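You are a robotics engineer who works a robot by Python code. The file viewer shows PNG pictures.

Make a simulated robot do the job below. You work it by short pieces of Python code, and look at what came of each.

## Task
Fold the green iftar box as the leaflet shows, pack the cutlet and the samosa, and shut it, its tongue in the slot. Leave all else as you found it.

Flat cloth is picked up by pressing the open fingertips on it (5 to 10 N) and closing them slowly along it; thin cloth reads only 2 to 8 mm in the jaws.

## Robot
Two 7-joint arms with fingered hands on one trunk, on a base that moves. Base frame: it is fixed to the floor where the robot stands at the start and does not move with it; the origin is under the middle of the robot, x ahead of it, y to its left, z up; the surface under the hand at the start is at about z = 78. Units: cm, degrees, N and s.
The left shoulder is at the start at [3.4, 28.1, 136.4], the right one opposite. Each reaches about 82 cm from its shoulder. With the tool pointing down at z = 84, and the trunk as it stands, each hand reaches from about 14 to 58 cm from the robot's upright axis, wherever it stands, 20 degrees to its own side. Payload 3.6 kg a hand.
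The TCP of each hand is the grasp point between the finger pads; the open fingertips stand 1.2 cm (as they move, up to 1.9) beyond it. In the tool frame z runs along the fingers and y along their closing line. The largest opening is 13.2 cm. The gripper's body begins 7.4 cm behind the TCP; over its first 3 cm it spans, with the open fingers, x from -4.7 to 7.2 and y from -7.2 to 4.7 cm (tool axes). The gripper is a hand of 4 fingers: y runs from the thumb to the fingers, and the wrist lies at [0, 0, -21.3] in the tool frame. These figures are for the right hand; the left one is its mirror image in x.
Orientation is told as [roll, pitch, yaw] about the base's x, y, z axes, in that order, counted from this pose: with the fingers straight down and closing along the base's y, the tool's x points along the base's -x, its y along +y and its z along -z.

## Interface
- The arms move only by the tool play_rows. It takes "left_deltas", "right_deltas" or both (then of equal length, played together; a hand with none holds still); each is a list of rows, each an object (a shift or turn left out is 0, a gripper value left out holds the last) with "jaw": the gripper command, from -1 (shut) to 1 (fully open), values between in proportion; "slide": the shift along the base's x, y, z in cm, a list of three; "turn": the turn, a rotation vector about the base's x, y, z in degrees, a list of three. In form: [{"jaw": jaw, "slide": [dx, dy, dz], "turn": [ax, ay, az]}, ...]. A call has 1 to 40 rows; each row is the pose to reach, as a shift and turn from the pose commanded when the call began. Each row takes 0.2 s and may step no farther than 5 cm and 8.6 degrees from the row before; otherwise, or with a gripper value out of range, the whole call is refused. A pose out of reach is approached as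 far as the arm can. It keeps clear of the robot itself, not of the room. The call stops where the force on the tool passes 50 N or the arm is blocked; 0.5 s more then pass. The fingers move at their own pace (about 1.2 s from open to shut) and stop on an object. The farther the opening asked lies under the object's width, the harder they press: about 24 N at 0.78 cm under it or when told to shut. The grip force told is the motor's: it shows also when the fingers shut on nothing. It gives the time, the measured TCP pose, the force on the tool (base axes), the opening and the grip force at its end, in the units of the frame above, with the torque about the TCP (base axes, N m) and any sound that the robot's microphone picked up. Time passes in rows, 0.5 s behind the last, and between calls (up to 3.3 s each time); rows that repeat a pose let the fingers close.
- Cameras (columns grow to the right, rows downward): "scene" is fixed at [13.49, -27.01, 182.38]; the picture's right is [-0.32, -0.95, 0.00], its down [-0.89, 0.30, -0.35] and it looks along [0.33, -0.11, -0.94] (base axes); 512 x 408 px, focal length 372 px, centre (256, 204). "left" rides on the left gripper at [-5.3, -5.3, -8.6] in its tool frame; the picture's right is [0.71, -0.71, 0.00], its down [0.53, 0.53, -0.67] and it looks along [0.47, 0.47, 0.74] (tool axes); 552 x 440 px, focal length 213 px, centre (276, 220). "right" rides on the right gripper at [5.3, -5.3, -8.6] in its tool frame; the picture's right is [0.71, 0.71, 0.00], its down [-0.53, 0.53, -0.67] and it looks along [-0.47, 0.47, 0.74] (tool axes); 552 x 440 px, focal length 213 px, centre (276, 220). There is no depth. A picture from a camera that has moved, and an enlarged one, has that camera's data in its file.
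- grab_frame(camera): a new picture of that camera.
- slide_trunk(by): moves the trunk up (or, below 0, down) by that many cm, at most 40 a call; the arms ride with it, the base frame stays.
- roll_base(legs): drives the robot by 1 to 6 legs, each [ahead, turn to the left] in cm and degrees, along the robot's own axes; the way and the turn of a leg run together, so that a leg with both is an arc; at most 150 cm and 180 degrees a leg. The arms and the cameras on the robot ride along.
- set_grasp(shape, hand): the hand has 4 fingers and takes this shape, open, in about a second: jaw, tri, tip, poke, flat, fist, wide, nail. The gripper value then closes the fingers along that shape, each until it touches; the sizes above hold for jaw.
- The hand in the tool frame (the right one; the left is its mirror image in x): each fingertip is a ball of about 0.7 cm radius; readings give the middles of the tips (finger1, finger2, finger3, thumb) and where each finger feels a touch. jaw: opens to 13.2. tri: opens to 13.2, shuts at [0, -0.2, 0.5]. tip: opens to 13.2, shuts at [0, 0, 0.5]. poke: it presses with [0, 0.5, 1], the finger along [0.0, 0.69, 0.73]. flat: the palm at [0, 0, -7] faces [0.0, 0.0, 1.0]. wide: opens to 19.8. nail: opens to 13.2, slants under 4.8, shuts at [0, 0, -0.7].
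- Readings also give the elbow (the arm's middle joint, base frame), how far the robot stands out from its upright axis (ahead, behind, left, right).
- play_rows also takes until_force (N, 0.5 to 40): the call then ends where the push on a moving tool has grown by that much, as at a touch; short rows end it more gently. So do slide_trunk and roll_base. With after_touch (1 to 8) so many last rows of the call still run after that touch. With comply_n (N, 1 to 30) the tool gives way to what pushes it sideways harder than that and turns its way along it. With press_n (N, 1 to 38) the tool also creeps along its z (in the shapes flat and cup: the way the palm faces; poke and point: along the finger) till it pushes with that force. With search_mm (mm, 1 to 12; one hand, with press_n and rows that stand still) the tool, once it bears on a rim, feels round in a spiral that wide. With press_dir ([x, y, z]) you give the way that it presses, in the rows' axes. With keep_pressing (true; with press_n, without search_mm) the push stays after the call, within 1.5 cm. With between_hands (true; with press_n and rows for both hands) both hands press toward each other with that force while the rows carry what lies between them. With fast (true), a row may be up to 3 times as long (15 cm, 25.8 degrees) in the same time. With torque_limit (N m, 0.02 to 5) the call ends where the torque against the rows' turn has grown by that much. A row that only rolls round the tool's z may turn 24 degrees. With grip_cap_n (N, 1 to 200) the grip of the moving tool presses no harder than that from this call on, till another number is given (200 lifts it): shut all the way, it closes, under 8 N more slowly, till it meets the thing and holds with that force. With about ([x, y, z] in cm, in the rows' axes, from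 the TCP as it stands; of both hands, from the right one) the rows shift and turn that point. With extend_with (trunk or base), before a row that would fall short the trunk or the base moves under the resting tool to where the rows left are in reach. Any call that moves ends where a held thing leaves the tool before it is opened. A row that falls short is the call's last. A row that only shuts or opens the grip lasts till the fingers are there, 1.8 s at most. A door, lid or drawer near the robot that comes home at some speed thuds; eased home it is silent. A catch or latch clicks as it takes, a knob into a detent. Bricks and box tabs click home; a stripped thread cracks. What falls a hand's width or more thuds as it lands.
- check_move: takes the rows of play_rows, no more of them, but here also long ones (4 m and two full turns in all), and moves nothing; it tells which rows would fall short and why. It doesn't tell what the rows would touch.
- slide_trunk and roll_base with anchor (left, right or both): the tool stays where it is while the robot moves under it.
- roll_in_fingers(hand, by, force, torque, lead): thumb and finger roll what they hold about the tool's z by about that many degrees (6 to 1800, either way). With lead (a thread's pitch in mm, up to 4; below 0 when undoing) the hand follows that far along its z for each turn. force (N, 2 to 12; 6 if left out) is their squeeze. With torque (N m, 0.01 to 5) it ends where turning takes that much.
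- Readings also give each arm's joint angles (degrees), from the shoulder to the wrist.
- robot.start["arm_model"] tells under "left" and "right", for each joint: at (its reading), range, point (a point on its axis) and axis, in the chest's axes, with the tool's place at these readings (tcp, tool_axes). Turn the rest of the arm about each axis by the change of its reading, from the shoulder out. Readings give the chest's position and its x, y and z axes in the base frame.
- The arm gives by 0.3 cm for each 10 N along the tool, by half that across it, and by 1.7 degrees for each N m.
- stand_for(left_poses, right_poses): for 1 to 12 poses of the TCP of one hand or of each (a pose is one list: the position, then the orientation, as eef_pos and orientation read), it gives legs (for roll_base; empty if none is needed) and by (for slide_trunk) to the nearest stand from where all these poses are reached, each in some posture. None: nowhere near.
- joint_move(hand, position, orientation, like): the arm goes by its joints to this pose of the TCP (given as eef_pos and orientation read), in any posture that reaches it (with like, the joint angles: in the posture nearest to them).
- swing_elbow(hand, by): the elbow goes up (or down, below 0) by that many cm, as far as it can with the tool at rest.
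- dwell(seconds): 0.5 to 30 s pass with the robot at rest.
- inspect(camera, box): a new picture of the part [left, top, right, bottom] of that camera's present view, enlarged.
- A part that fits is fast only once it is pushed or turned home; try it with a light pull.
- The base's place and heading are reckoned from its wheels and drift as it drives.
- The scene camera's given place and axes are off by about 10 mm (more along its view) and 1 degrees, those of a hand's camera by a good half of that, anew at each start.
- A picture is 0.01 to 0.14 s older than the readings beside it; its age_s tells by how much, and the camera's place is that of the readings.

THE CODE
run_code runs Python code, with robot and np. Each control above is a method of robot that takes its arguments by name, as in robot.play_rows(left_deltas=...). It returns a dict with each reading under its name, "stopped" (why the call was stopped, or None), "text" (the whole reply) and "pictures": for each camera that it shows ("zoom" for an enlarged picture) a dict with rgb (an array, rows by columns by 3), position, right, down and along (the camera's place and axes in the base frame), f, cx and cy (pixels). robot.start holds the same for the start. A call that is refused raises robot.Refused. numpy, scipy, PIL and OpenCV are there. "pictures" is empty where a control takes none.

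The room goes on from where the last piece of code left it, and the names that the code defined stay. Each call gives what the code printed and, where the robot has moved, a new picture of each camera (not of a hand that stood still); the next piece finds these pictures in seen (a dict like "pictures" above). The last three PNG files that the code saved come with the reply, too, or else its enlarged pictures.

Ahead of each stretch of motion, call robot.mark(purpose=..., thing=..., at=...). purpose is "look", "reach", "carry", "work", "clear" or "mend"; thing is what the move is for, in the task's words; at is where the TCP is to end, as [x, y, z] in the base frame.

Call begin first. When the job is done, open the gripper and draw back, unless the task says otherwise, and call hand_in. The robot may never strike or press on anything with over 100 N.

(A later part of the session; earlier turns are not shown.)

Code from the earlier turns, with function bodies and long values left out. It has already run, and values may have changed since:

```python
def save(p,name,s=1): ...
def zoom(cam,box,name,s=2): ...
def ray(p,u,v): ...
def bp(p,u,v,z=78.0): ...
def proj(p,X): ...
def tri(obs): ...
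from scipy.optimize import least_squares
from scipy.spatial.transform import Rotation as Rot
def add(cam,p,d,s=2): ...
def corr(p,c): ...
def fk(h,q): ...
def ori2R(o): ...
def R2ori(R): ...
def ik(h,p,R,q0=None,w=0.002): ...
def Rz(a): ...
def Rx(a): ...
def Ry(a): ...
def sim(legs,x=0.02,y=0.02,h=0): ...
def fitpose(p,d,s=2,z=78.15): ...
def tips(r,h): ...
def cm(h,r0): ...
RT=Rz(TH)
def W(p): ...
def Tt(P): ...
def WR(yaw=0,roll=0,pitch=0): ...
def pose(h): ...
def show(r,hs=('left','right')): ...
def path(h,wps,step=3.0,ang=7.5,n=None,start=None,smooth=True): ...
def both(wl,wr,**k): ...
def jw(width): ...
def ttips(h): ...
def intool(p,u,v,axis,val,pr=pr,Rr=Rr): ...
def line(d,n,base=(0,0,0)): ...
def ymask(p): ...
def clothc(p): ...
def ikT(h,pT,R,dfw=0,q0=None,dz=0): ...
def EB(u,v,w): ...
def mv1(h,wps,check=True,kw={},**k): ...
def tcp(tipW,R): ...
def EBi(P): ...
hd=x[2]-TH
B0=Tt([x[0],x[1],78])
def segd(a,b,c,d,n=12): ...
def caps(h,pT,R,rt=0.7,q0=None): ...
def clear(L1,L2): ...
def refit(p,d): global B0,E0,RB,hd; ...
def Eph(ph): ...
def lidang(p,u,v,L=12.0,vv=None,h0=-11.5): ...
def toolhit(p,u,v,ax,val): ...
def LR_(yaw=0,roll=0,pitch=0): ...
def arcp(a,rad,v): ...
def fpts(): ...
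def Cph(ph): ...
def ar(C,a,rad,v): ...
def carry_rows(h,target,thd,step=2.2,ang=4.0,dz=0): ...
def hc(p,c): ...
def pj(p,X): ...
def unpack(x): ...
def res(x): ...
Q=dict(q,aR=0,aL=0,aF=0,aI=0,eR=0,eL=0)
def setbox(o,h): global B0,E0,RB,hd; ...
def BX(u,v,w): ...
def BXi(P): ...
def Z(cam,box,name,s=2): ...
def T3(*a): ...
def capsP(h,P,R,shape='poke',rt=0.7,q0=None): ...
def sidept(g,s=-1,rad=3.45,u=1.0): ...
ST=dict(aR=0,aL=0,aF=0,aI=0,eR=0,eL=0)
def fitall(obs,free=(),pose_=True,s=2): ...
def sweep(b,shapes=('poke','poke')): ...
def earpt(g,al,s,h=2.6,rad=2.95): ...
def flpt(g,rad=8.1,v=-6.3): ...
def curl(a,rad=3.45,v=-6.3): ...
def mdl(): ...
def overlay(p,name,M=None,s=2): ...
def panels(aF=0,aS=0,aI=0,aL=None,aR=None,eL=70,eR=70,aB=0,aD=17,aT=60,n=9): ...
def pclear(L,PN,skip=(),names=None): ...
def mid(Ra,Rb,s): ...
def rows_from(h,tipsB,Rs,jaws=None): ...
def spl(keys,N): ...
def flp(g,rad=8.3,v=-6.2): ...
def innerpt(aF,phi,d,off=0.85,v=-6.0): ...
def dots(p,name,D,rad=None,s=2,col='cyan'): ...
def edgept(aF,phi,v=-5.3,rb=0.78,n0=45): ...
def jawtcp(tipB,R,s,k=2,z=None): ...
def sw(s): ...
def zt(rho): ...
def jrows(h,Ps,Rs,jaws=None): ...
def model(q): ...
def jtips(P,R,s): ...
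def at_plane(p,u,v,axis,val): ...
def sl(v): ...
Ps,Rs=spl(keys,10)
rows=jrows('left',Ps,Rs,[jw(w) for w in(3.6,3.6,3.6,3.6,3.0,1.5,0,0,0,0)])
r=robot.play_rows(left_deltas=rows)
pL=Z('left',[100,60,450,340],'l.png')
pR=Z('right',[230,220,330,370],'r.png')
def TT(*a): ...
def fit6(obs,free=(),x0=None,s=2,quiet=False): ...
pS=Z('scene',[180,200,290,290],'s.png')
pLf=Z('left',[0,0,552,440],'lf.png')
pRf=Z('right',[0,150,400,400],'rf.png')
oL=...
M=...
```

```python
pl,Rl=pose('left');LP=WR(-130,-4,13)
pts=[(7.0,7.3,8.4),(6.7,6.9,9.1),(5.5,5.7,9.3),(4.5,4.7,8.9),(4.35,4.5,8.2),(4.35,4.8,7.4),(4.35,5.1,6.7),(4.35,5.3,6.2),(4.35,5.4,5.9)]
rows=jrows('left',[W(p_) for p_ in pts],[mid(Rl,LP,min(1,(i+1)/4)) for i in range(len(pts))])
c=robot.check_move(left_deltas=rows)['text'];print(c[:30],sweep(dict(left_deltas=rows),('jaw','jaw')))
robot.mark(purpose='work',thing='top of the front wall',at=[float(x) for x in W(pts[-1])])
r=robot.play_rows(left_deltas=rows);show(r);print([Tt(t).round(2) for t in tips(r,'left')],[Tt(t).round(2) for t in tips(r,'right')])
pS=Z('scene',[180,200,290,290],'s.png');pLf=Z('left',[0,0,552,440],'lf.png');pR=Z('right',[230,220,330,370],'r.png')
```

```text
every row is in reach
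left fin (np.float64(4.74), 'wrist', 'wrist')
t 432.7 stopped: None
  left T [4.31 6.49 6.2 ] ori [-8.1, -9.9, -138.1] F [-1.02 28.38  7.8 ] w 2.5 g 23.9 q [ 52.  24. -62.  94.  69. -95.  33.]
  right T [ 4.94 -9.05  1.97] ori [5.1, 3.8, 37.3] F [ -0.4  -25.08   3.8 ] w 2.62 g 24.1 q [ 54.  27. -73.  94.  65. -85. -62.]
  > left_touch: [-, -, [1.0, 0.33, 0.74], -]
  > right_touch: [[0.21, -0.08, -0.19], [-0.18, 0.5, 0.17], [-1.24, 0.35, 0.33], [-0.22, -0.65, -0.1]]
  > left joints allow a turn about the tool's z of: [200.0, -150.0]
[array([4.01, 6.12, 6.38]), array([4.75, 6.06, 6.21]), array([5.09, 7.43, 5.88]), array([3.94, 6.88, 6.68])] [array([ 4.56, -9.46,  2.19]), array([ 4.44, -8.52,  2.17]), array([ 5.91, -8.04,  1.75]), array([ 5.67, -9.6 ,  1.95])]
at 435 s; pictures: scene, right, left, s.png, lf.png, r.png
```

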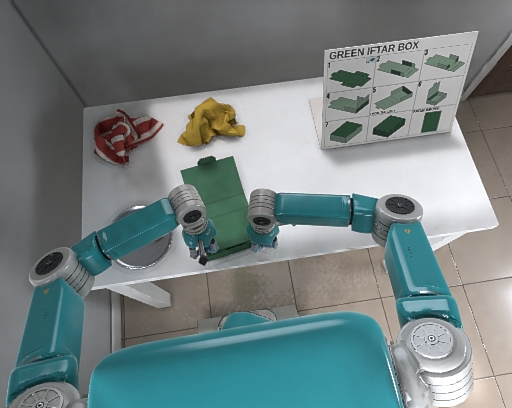

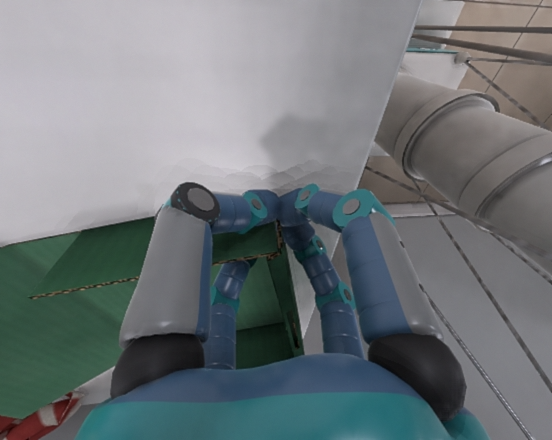

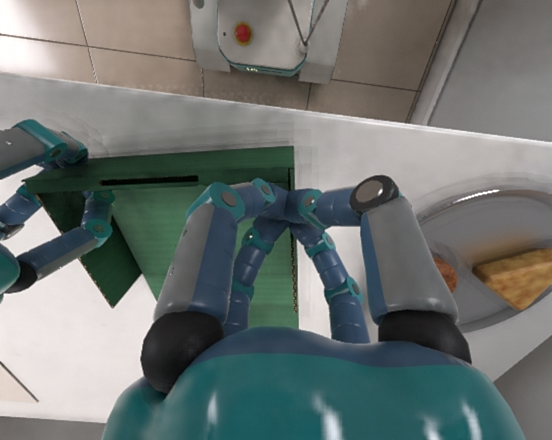

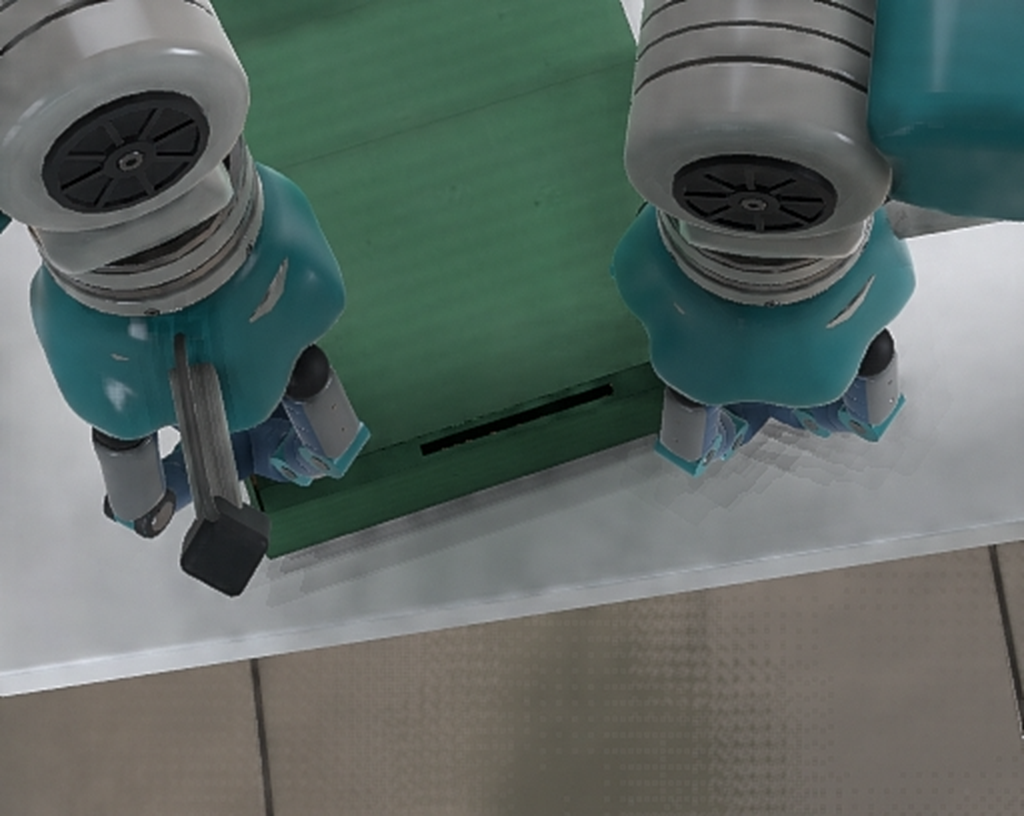

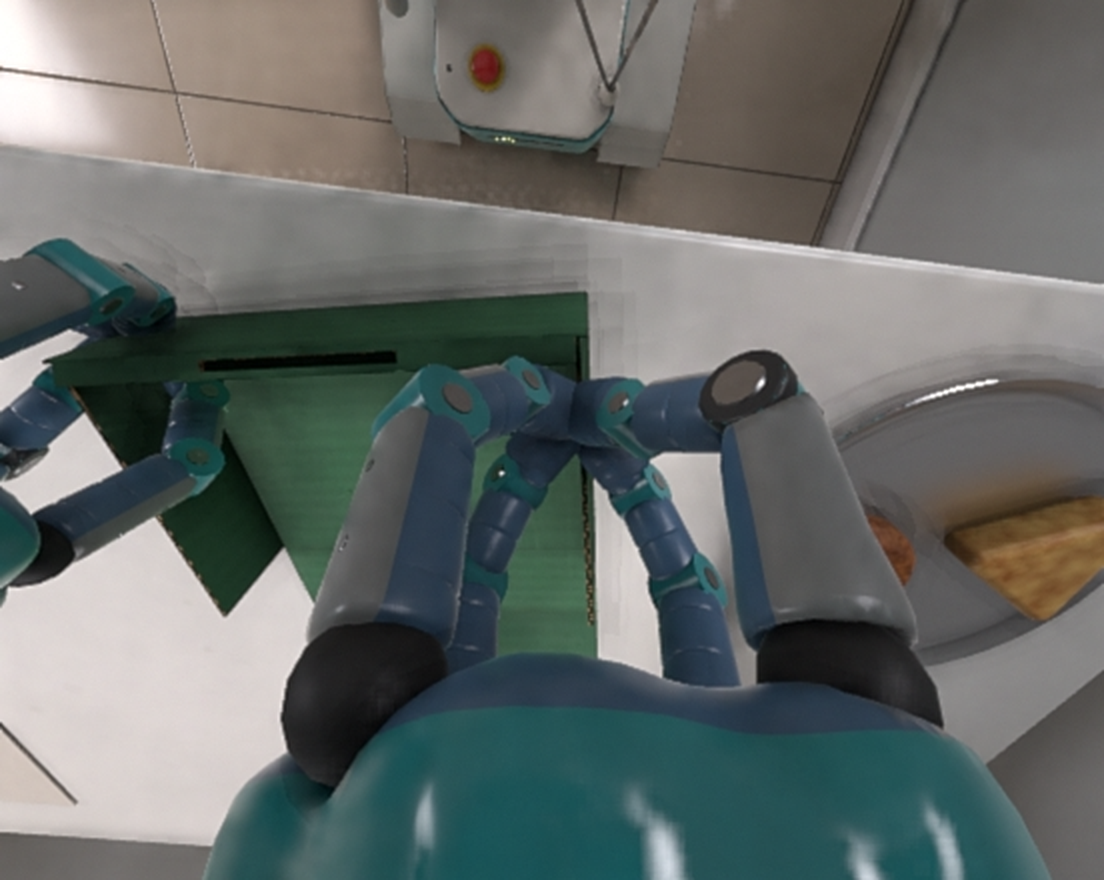

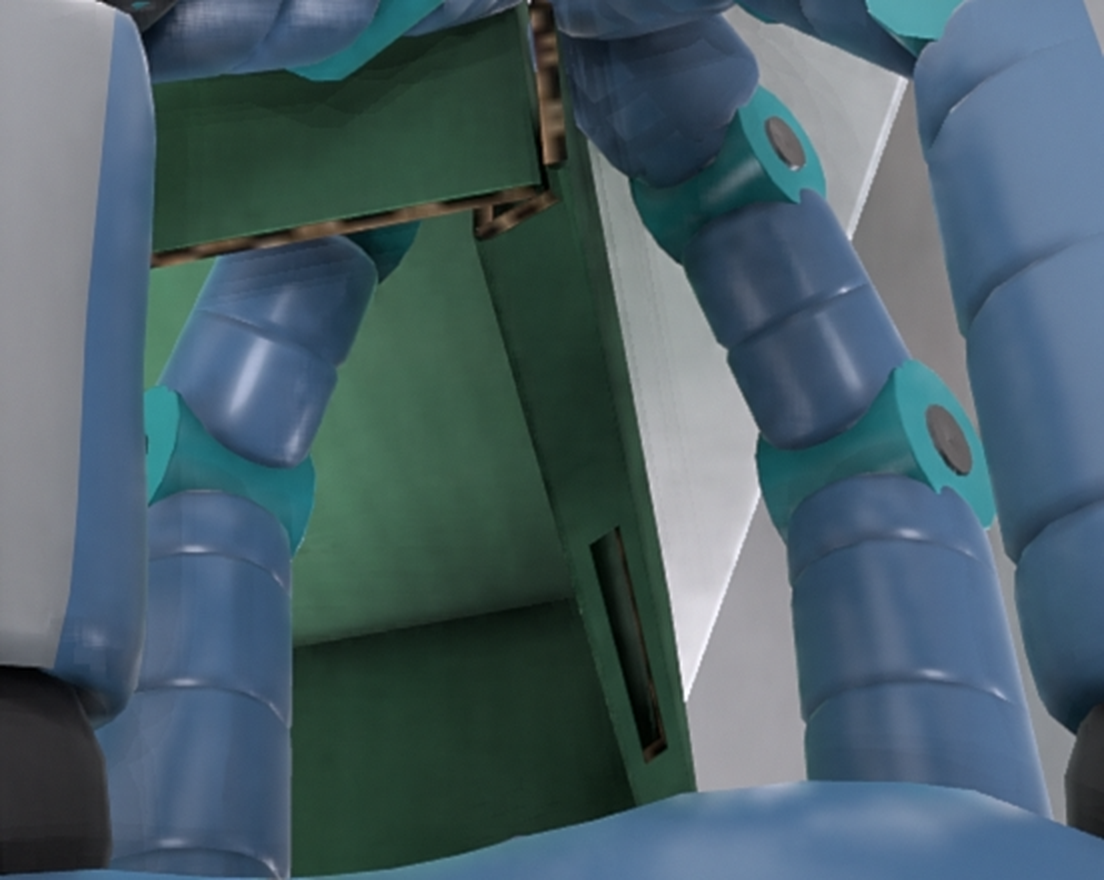

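```python
def sT(v): return [float(x) for x in RT@np.array(v,float)]
pl,Rl=pose('left')
robot.mark(purpose='mend',thing='left side wall of the box',at=[float(x) for x in W((4.35,8.5,6.2))])
rows=[{'slide':sT([0,dv,dw])} for dv,dw in((0.8,0.05),(1.7,0.1),(2.5,0.2),(3.1,0.3))]
r=robot.play_rows(left_deltas=rows);show(r);print([Tt(t).round(2) for t in tips(r,'left')],[Tt(t).round(2) for t in tips(r,'right')])
pS=Z('scene',[180,200,290,290],'s.png');pLf=Z('left',[0,0,552,440],'lf.png');pR=Z('right',[230,220,330,370],'r.png')
```

```text
t 437.4 stopped: None
  left T [4.4  8.31 6.24] ori [-7.1, -11.4, -139.0] F [-1.05 -1.51 -0.7 ] w 2.42 g 24.2 q [ 51.  28. -61.  96.  70. -94.  31.]
  right T [ 4.74 -7.61  2.04] ori [6.2, 2.5, 37.8] F [0.5  2.84 1.1 ] w 2.62 g 24.0 q [ 55.  26. -73.  94.  65. -84. -62.]
  > left_touch: [-, [0.13, 0.3, 0.44], [0.64, 0.33, 0.53], -]
  > right_touch: [[0.24, 0.02, -0.18], [-0.11, 0.34, -0.01], [-1.22, 0.2, 0.24], [-0.21, -0.36, -0.15]]
  > left joints allow a turn about the tool's z of: [200.0, -150.0]
[array([4.09, 7.95, 6.43]), array([4.94, 7.99, 6.2 ]), array([4.9 , 9.  , 5.98]), array([4.03, 8.71, 6.71])] [array([ 4.36, -8.03,  2.25]), array([ 4.24, -7.09,  2.26]), array([ 5.7 , -6.59,  1.85]), array([ 5.37, -8.11,  2.05])]
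at 440 s; pictures: scene, right, left, s.png, lf.png, r.png
```

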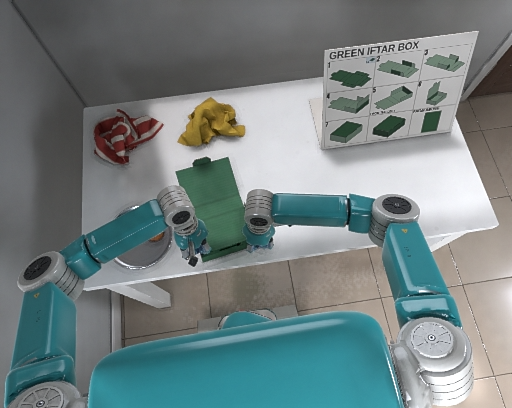

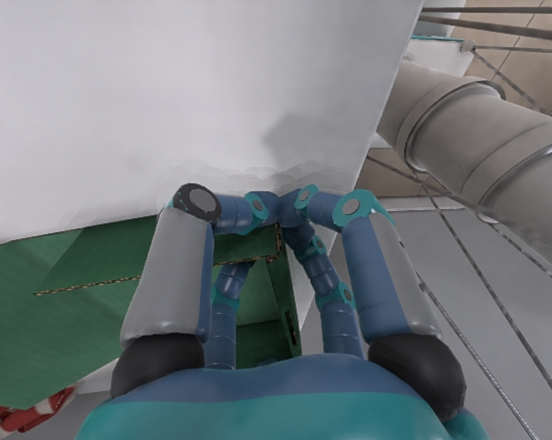

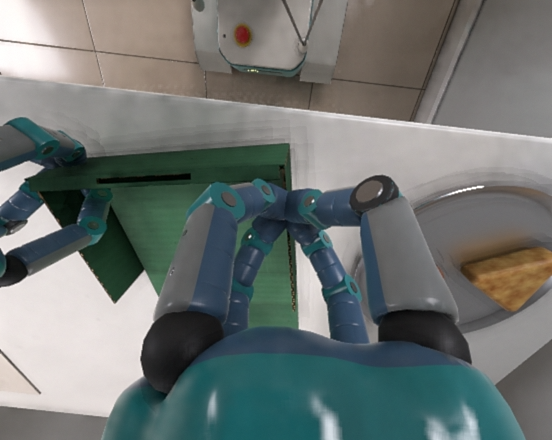

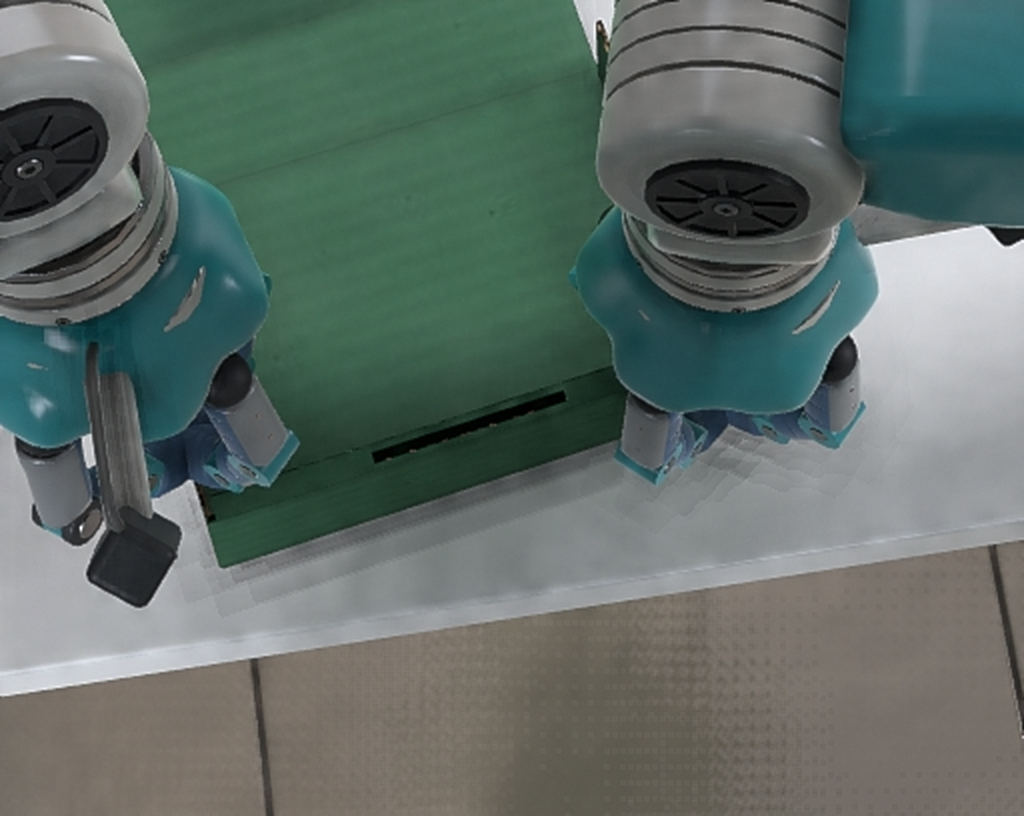

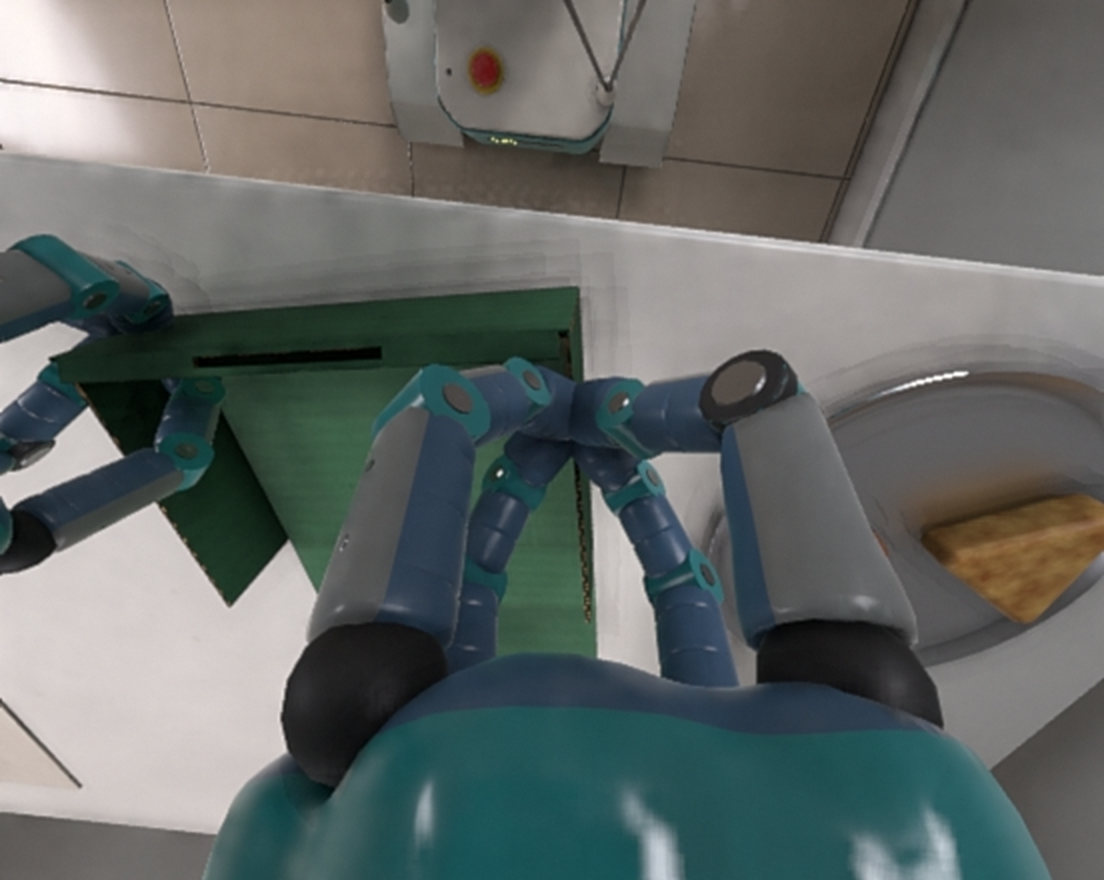

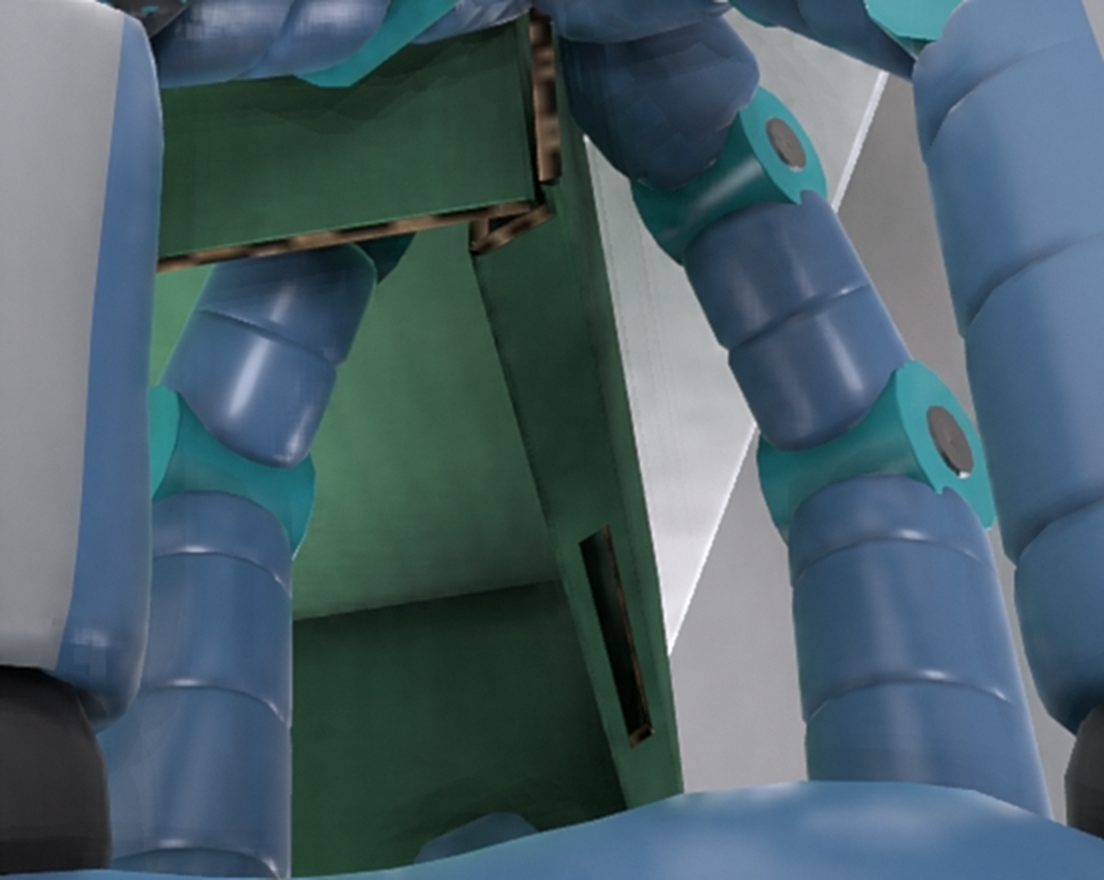

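```python
rows=[{'jaw':jw(5.0),'slide':sT([0.3*k,-0.2,0.0])} for k in (0,0,0.5,1)]
r=robot.play_rows(left_deltas=rows);show(r);print(r['left_fingertips'],[Tt(t).round(2) for t in tips(r,'left')],[Tt(t).round(2) for t in tips(r,'right')])
pS=Z('scene',[180,200,290,290],'s.png');pLf=Z('left',[0,0,552,440],'lf.png');pR=Z('right',[230,220,330,370],'r.png')
```

```text
t 444.3 stopped: None
  left T [4.54 8.16 6.35] ori [-7.1, -11.2, -139.0] F [-0.15  0.28  0.4 ] w 4.87 g 0.0 q [ 51.  28. -61.  96.  70. -94.  30.]
  right T [ 4.84 -7.8   2.07] ori [6.2, 2.6, 38.1] F [-0.32 -0.47 -0.5 ] w 2.46 g 19.1 q [ 55.  26. -73.  94.  65. -84. -62.]
  > right_touch: [-, [-0.15, 0.48, 0.04], [-1.13, 0.22, 0.03], [-0.31, -0.55, -0.01]]
  > left joints allow a turn about the tool's z of: [200.0, -150.0]
[[-3.16, -0.01, 0.51], [0.06, 3.13, 0.65], [3.16, 0.01, 0.51], [0.02, -3.13, 0.65]] [array([2.49, 5.71, 6.47]), array([6.82, 6.16, 5.33]), array([ 6.38, 10.54,  5.24]), array([ 2.04, 10.13,  6.09])] [array([ 4.46, -8.23,  2.28]), array([ 4.28, -7.18,  2.24]), array([ 5.8 , -6.78,  1.88]), array([ 5.45, -8.4 ,  2.11])]
at 444 s; pictures: scene, left, s.png, lf.png, r.png
```

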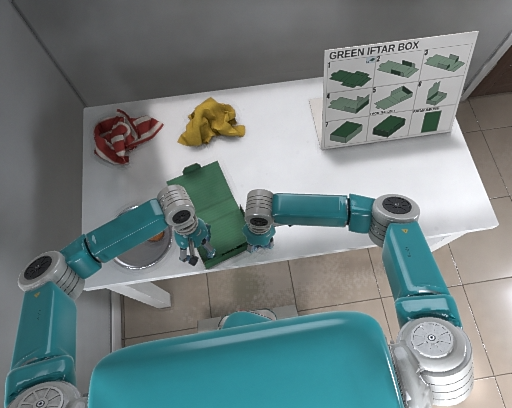

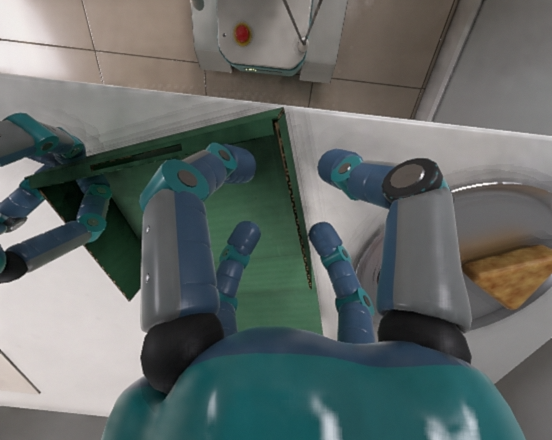

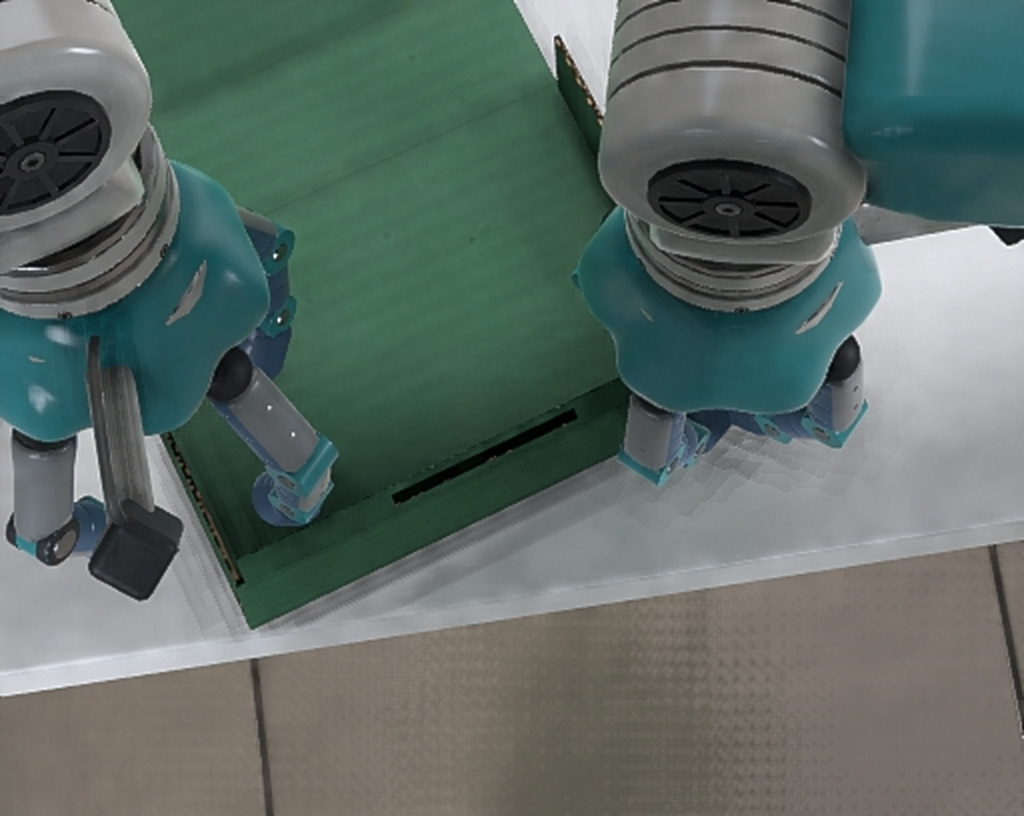

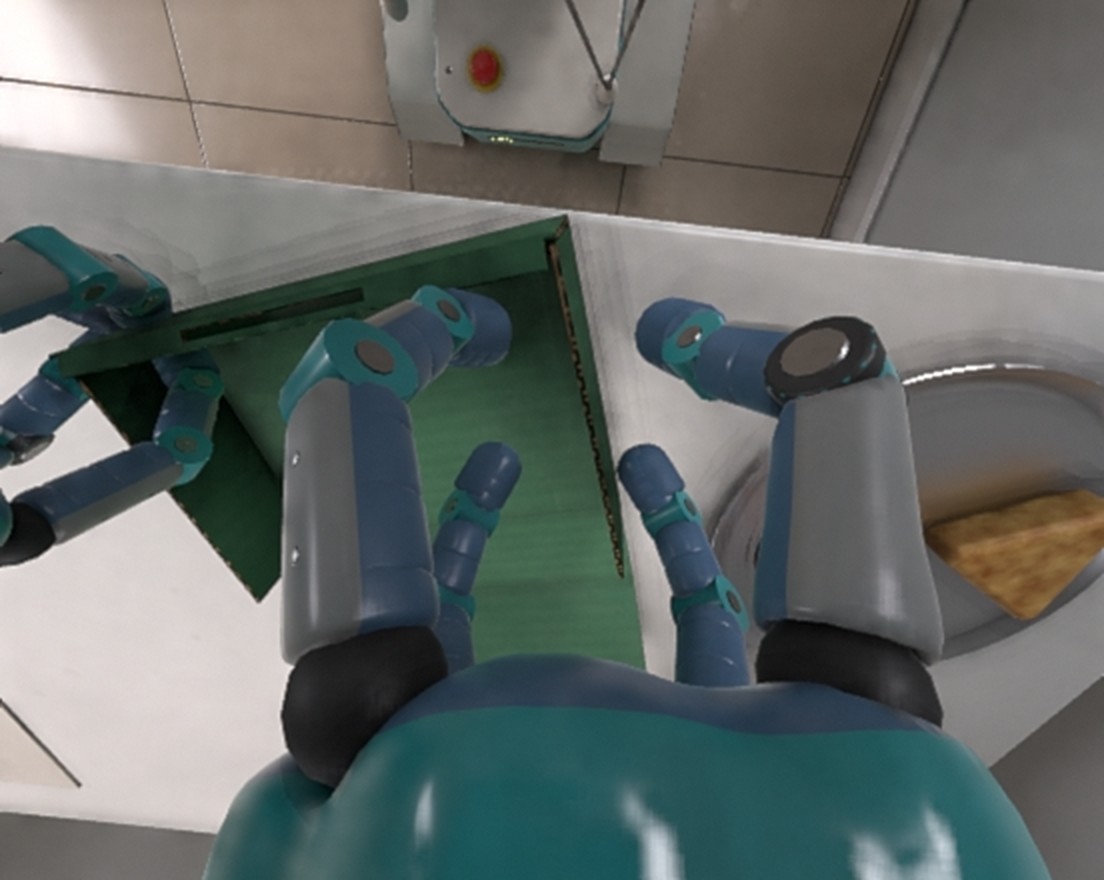

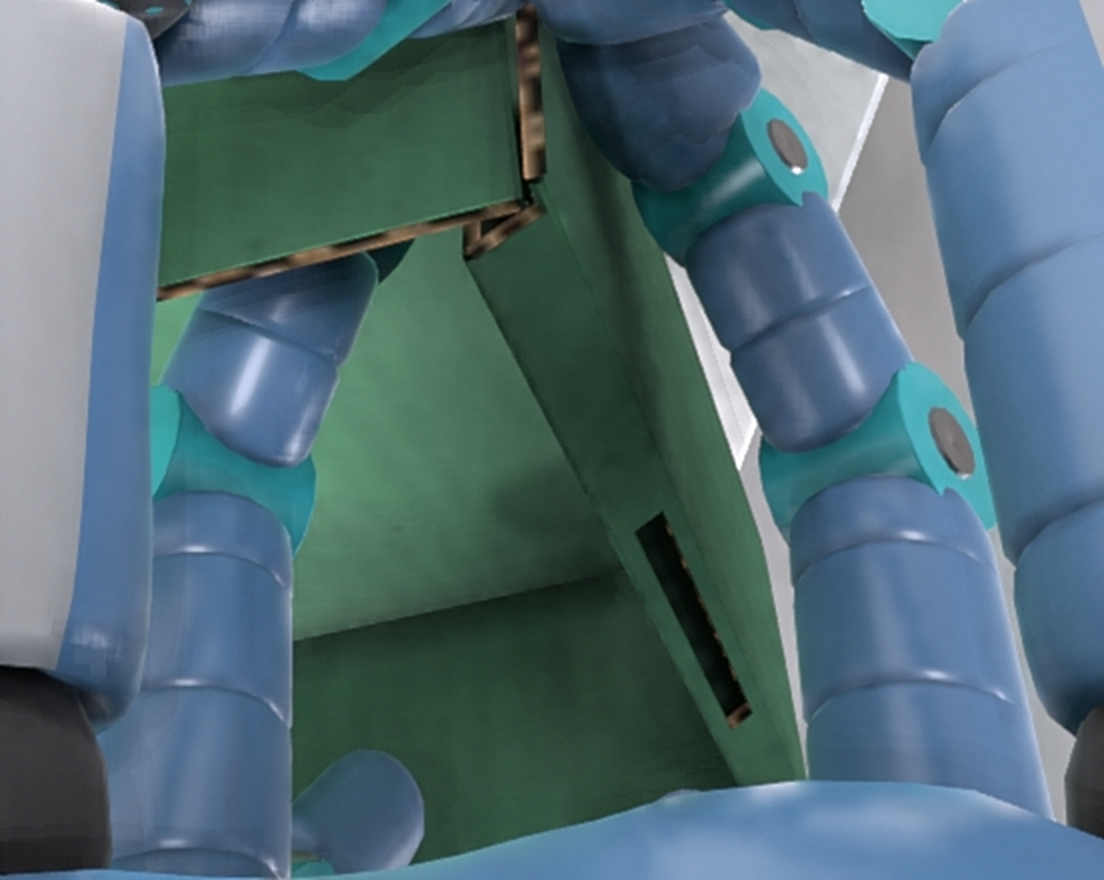

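```python
oL=(pLf,{'footL':(567,215),'otopR':(50,355),'c2R':(60,378),'tsR_b':(181,331),'tsL_b':(362,289),'tsL_f':(363,301),'sideR_back':(259,601),'sideL_back':(621,577),'c2L':(547,270),'stripL':(545,240)})
oS=(pS,{'footL':(250,628),'tsL_b':(396,503),'tsL_f':(392,495),'tsR_b':(577,417),'tsR_f':(573,409),'sideR_back':(558,37)})
x,M=fit6([oL],free=('aL','aR'));x2,M2=fit6([oL,oS],free=('aL','aR'))
print({k:Tt(M2[k]).round(2) for k in('footL','footR','backL','backR','c2L','c2R','sideL_front','sideL_back')})
fitall([oS],free=());fitall([oL],free=('aL','aR'))
```

```text
pose [ 2.51 -0.03  0.87  3.95  1.5  18.2 ] {'aL': np.float64(93.9), 'aR': np.float64(86.8)} maxerr 0.25
pose [ 2.46  0.07  0.98  3.83  1.61 18.09] {'aL': np.float64(95.2), 'aR': np.float64(91.4)} maxerr 0.35
{'footL': array([-0.41,  7.82,  1.69]), 'footR': array([ 4.69, -7.92,  0.59]), 'backL': array([10.86, 11.46,  1.36]), 'backR': array([15.94, -4.21,  0.26]), 'c2L': array([0.54, 7.16, 6.39]), 'c2R': array([ 5.28, -7.43,  5.36]), 'sideL_front': array([0.25, 7.29, 5.9 ]), 'sideL_back': array([11.18, 10.86,  5.57])}
origin [2.87 0.01] heading 18.08 {} maxerr 0.38
origin [ 2.88 -0.55] heading 17.37 {'aL': np.float64(88.1), 'aR': np.float64(93.8)} maxerr 0.76
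at 444 s; pictures: none, as the robot has not moved
```

```python
pl,Rl=pose('left');pr,Rr=pose('right');LP=WR(-132,-6,13)
ptsL=[(4.65,8.15,7.3),(4.7,8.1,8.6),(4.7,7.9,9.5),(4.6,7.3,9.8),(4.5,6.5,9.7),(4.4,5.8,9.3),(4.4,5.4,8.8),(4.4,5.2,8.3),(4.4,5.2,8.0)]
rl=jrows('left',[W(p_) for p_ in ptsL],[mid(Rl,LP,min(1,(i+1)/6)) for i in range(9)],[jw(w) for w in (5,5,5,5,3,1,0,0,0)])
fr=[0,0,0,0.12,0.35,0.62,0.85,1,1]
rr=[{'slide':sT([0,0,-0.3*f_]),'turn':[float(x) for x in Rot.from_matrix(RT@Rx(-3*f_)@Rz(-16*f_)@RT.T).as_rotvec(degrees=True)]} for f_ in fr]
b=dict(left_deltas=rl,right_deltas=rr)
c=robot.check_move(**b)['text'];print(c[:30],sweep(b,('jaw','jaw')))
robot.mark(purpose='reach',thing='top of the front wall',at=[float(x) for x in W(ptsL[-1])])
r=robot.play_rows(**b);show(r);print(r['left_fingertips'],[Tt(t).round(2) for t in tips(r,'left')],[Tt(t).round(2) for t in tips(r,'right')])
pS=Z('scene',[180,200,290,290],'s.png');pLf=Z('left',[0,0,552,440],'lf.png');pR=Z('right',[230,220,330,370],'r.png')
```

```text
every row is in reach
left fin (np.float64(5.33), 'wrist', 'wrist')
t 446.6 stopped: None
  left T [4.31 5.36 8.06] ori [-6.1, -13.3, -140.7] F [-1.2  -0.12  0.2 ] w 0.02 g 0.0 q [ 53.  24. -60.  95.  72. -95.  31.]
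  right T [ 4.85 -7.81  1.82] ori [3.6, 3.8, 21.9] F [ 0.31 -0.04  3.6 ] w 2.52 g 24.6 q [ 53.  25. -71.  94.  62. -86. -46.]
  > right_touch: [-, [-0.1, 0.47, 0.1], [-1.12, 0.22, 0.19], [-0.25, -0.37, -0.11]]
  > left joints allow a turn about the tool's z of: [200.0, -150.0]
  > right joints allow a turn about the tool's z of: [250.0, -130.0]
[[-1.06, -0.02, 0.54], [-0.02, 0.72, 0.71], [0.83, 0.02, 0.66], [-0.02, -0.65, 0.61]] [array([3.51, 4.53, 7.78]), array([4.67, 4.79, 7.3 ]), array([4.7 , 5.89, 7.23]), array([3.68, 5.71, 7.54])] [array([ 4.58, -8.09,  2.08]), array([ 4.47, -7.22,  2.03]), array([ 6.05, -7.1 ,  1.6 ]), array([ 5.25, -8.4 ,  1.98])]
at 447 s; pictures: scene, right, left, s.png, lf.png, r.png
```

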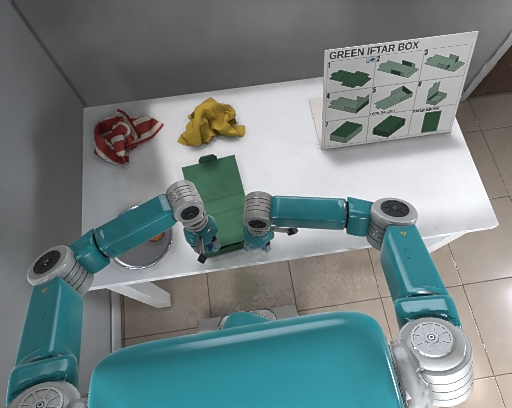

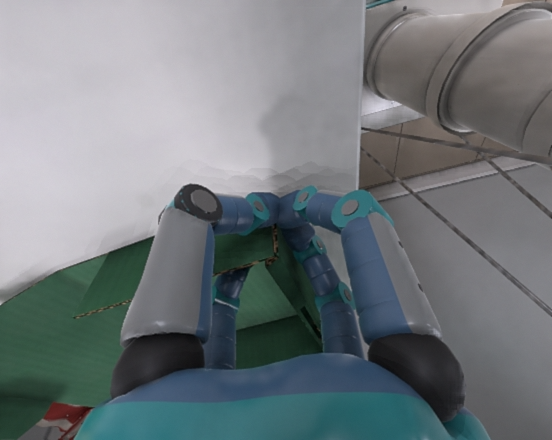

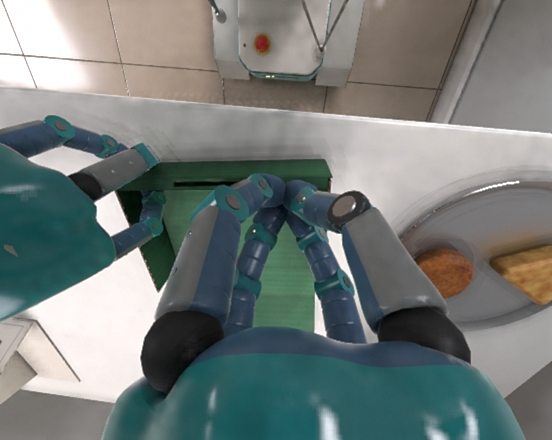

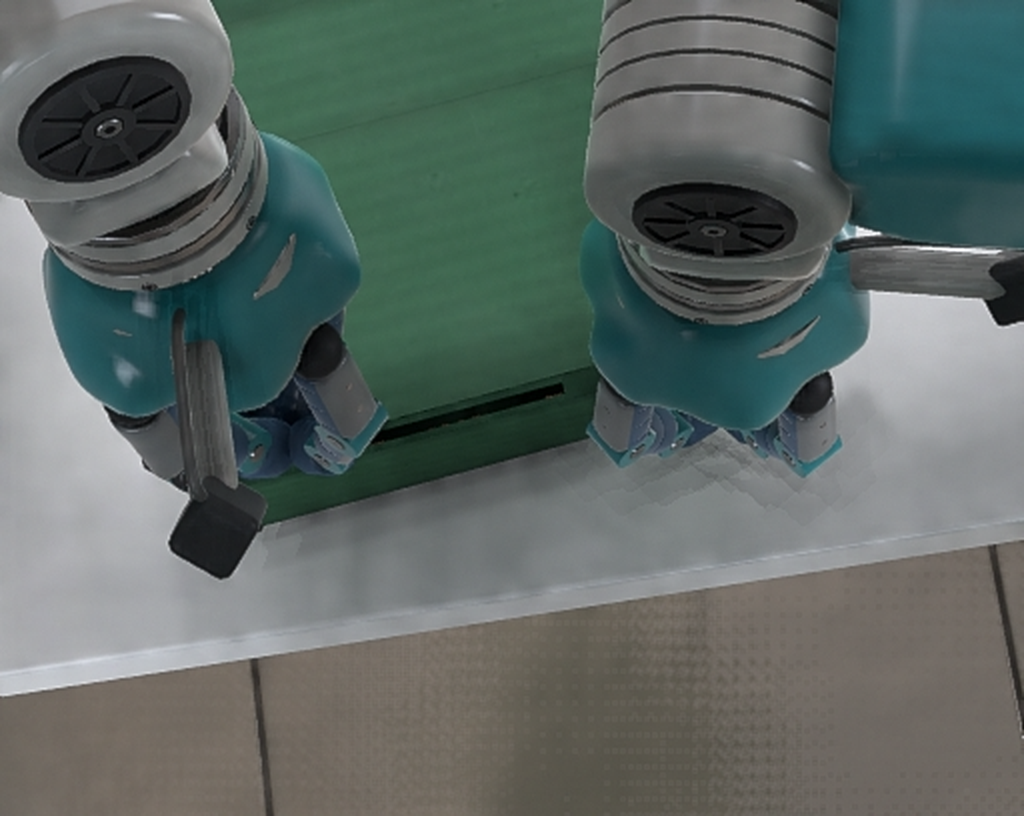

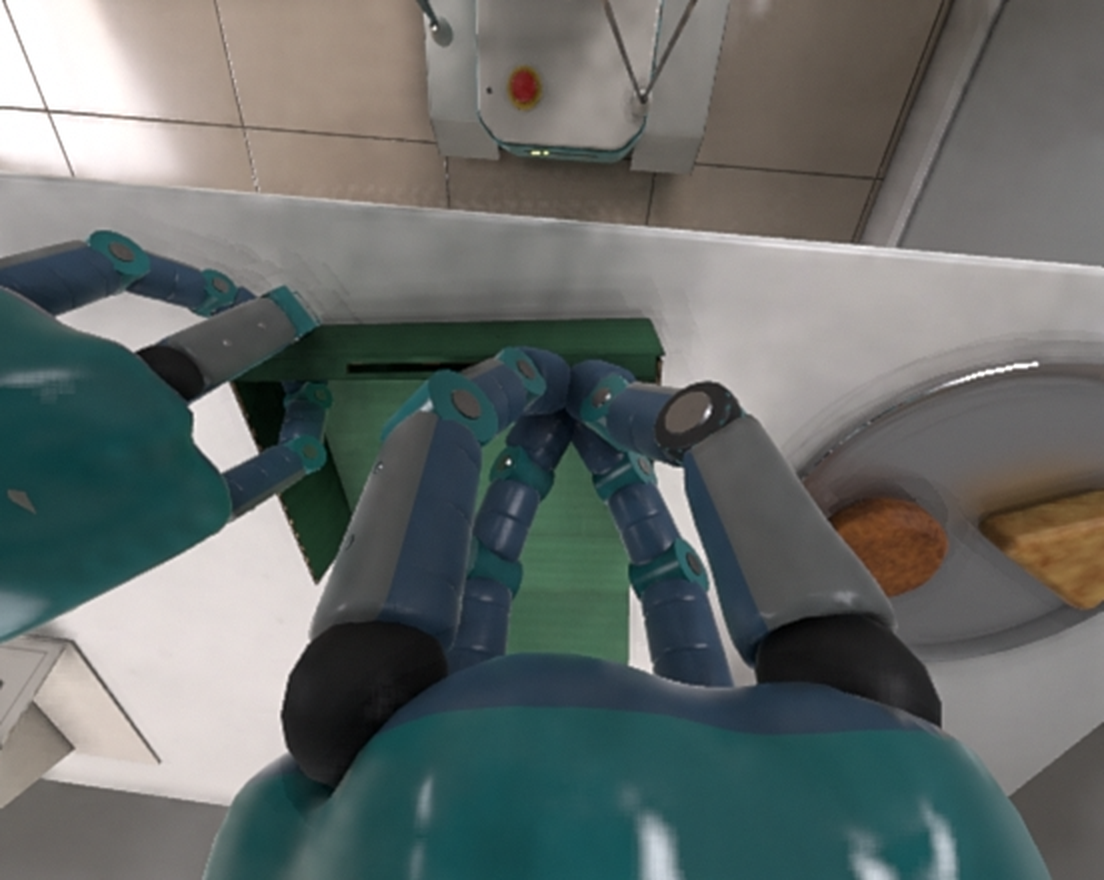

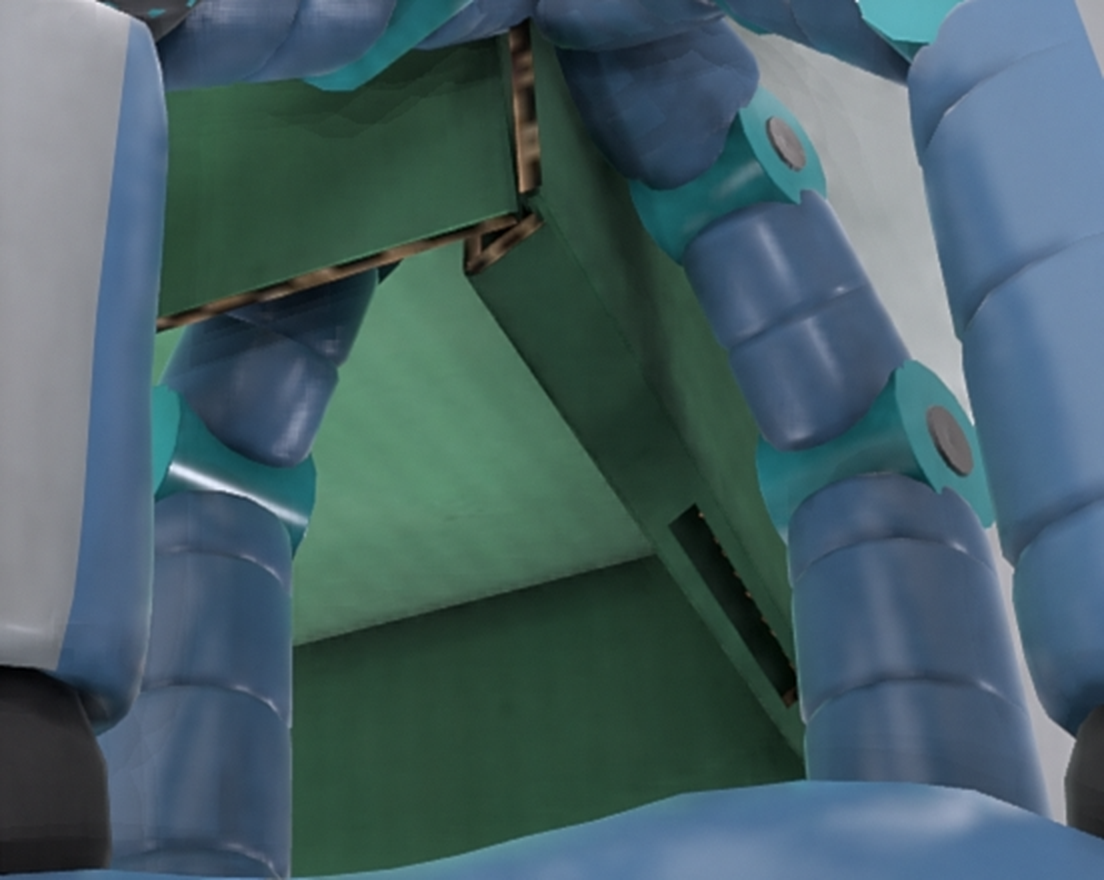

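```python
pL=Z('left',[150,140,350,220],'l.png')
oL=(pLf,{'footL':(650,319),'otopL':(664,354),'tsR_b':(347,364),'tsR_f':(347,373),'sideR_back':(317,582)})
oS=(pS,{'tsR_b':(564,393),'tsR_f':(561,384)})
x,M=fit6([oL],x0=[3.9,0.3,0,0,0,7]);fitall([oL],free=());M=mdl()
print({k:Tt(M[k]).round(2) for k in('footL','footR','c2L','c2R','tsL_f')});print([BXi(t).round(2) for t in tips(r,'left')],[BXi(t).round(2) for t in tips(r,'right')])
overlay(pL,'l.png');overlay(pS,'s.png')
```

```text
pose [ 4.33 -0.28  0.21 -1.98  1.23  5.73] {} maxerr 0.1
origin [ 4.48 -0.27] heading 6.26 {} maxerr 0.19
{'footL': array([3.22, 7.94, 0.15]), 'footR': array([ 5.03, -8.54,  0.15]), 'c2L': array([3.86, 7.4 , 4.91]), 'c2R': array([ 5.54, -7.88,  4.91]), 'tsL_f': array([4.21, 2.77, 4.85])}
[array([-0.44,  4.87,  7.78]), array([0.75, 5.  , 7.3 ]), array([0.89, 6.09, 7.23]), array([-0.14,  6.02,  7.54])] [array([-0.75, -7.79,  2.08]), array([-0.77, -6.92,  2.03]), array([ 0.82, -6.97,  1.6 ]), array([-0.12, -8.17,  1.98])]
at 447 s; pictures: l.png, s.png
```

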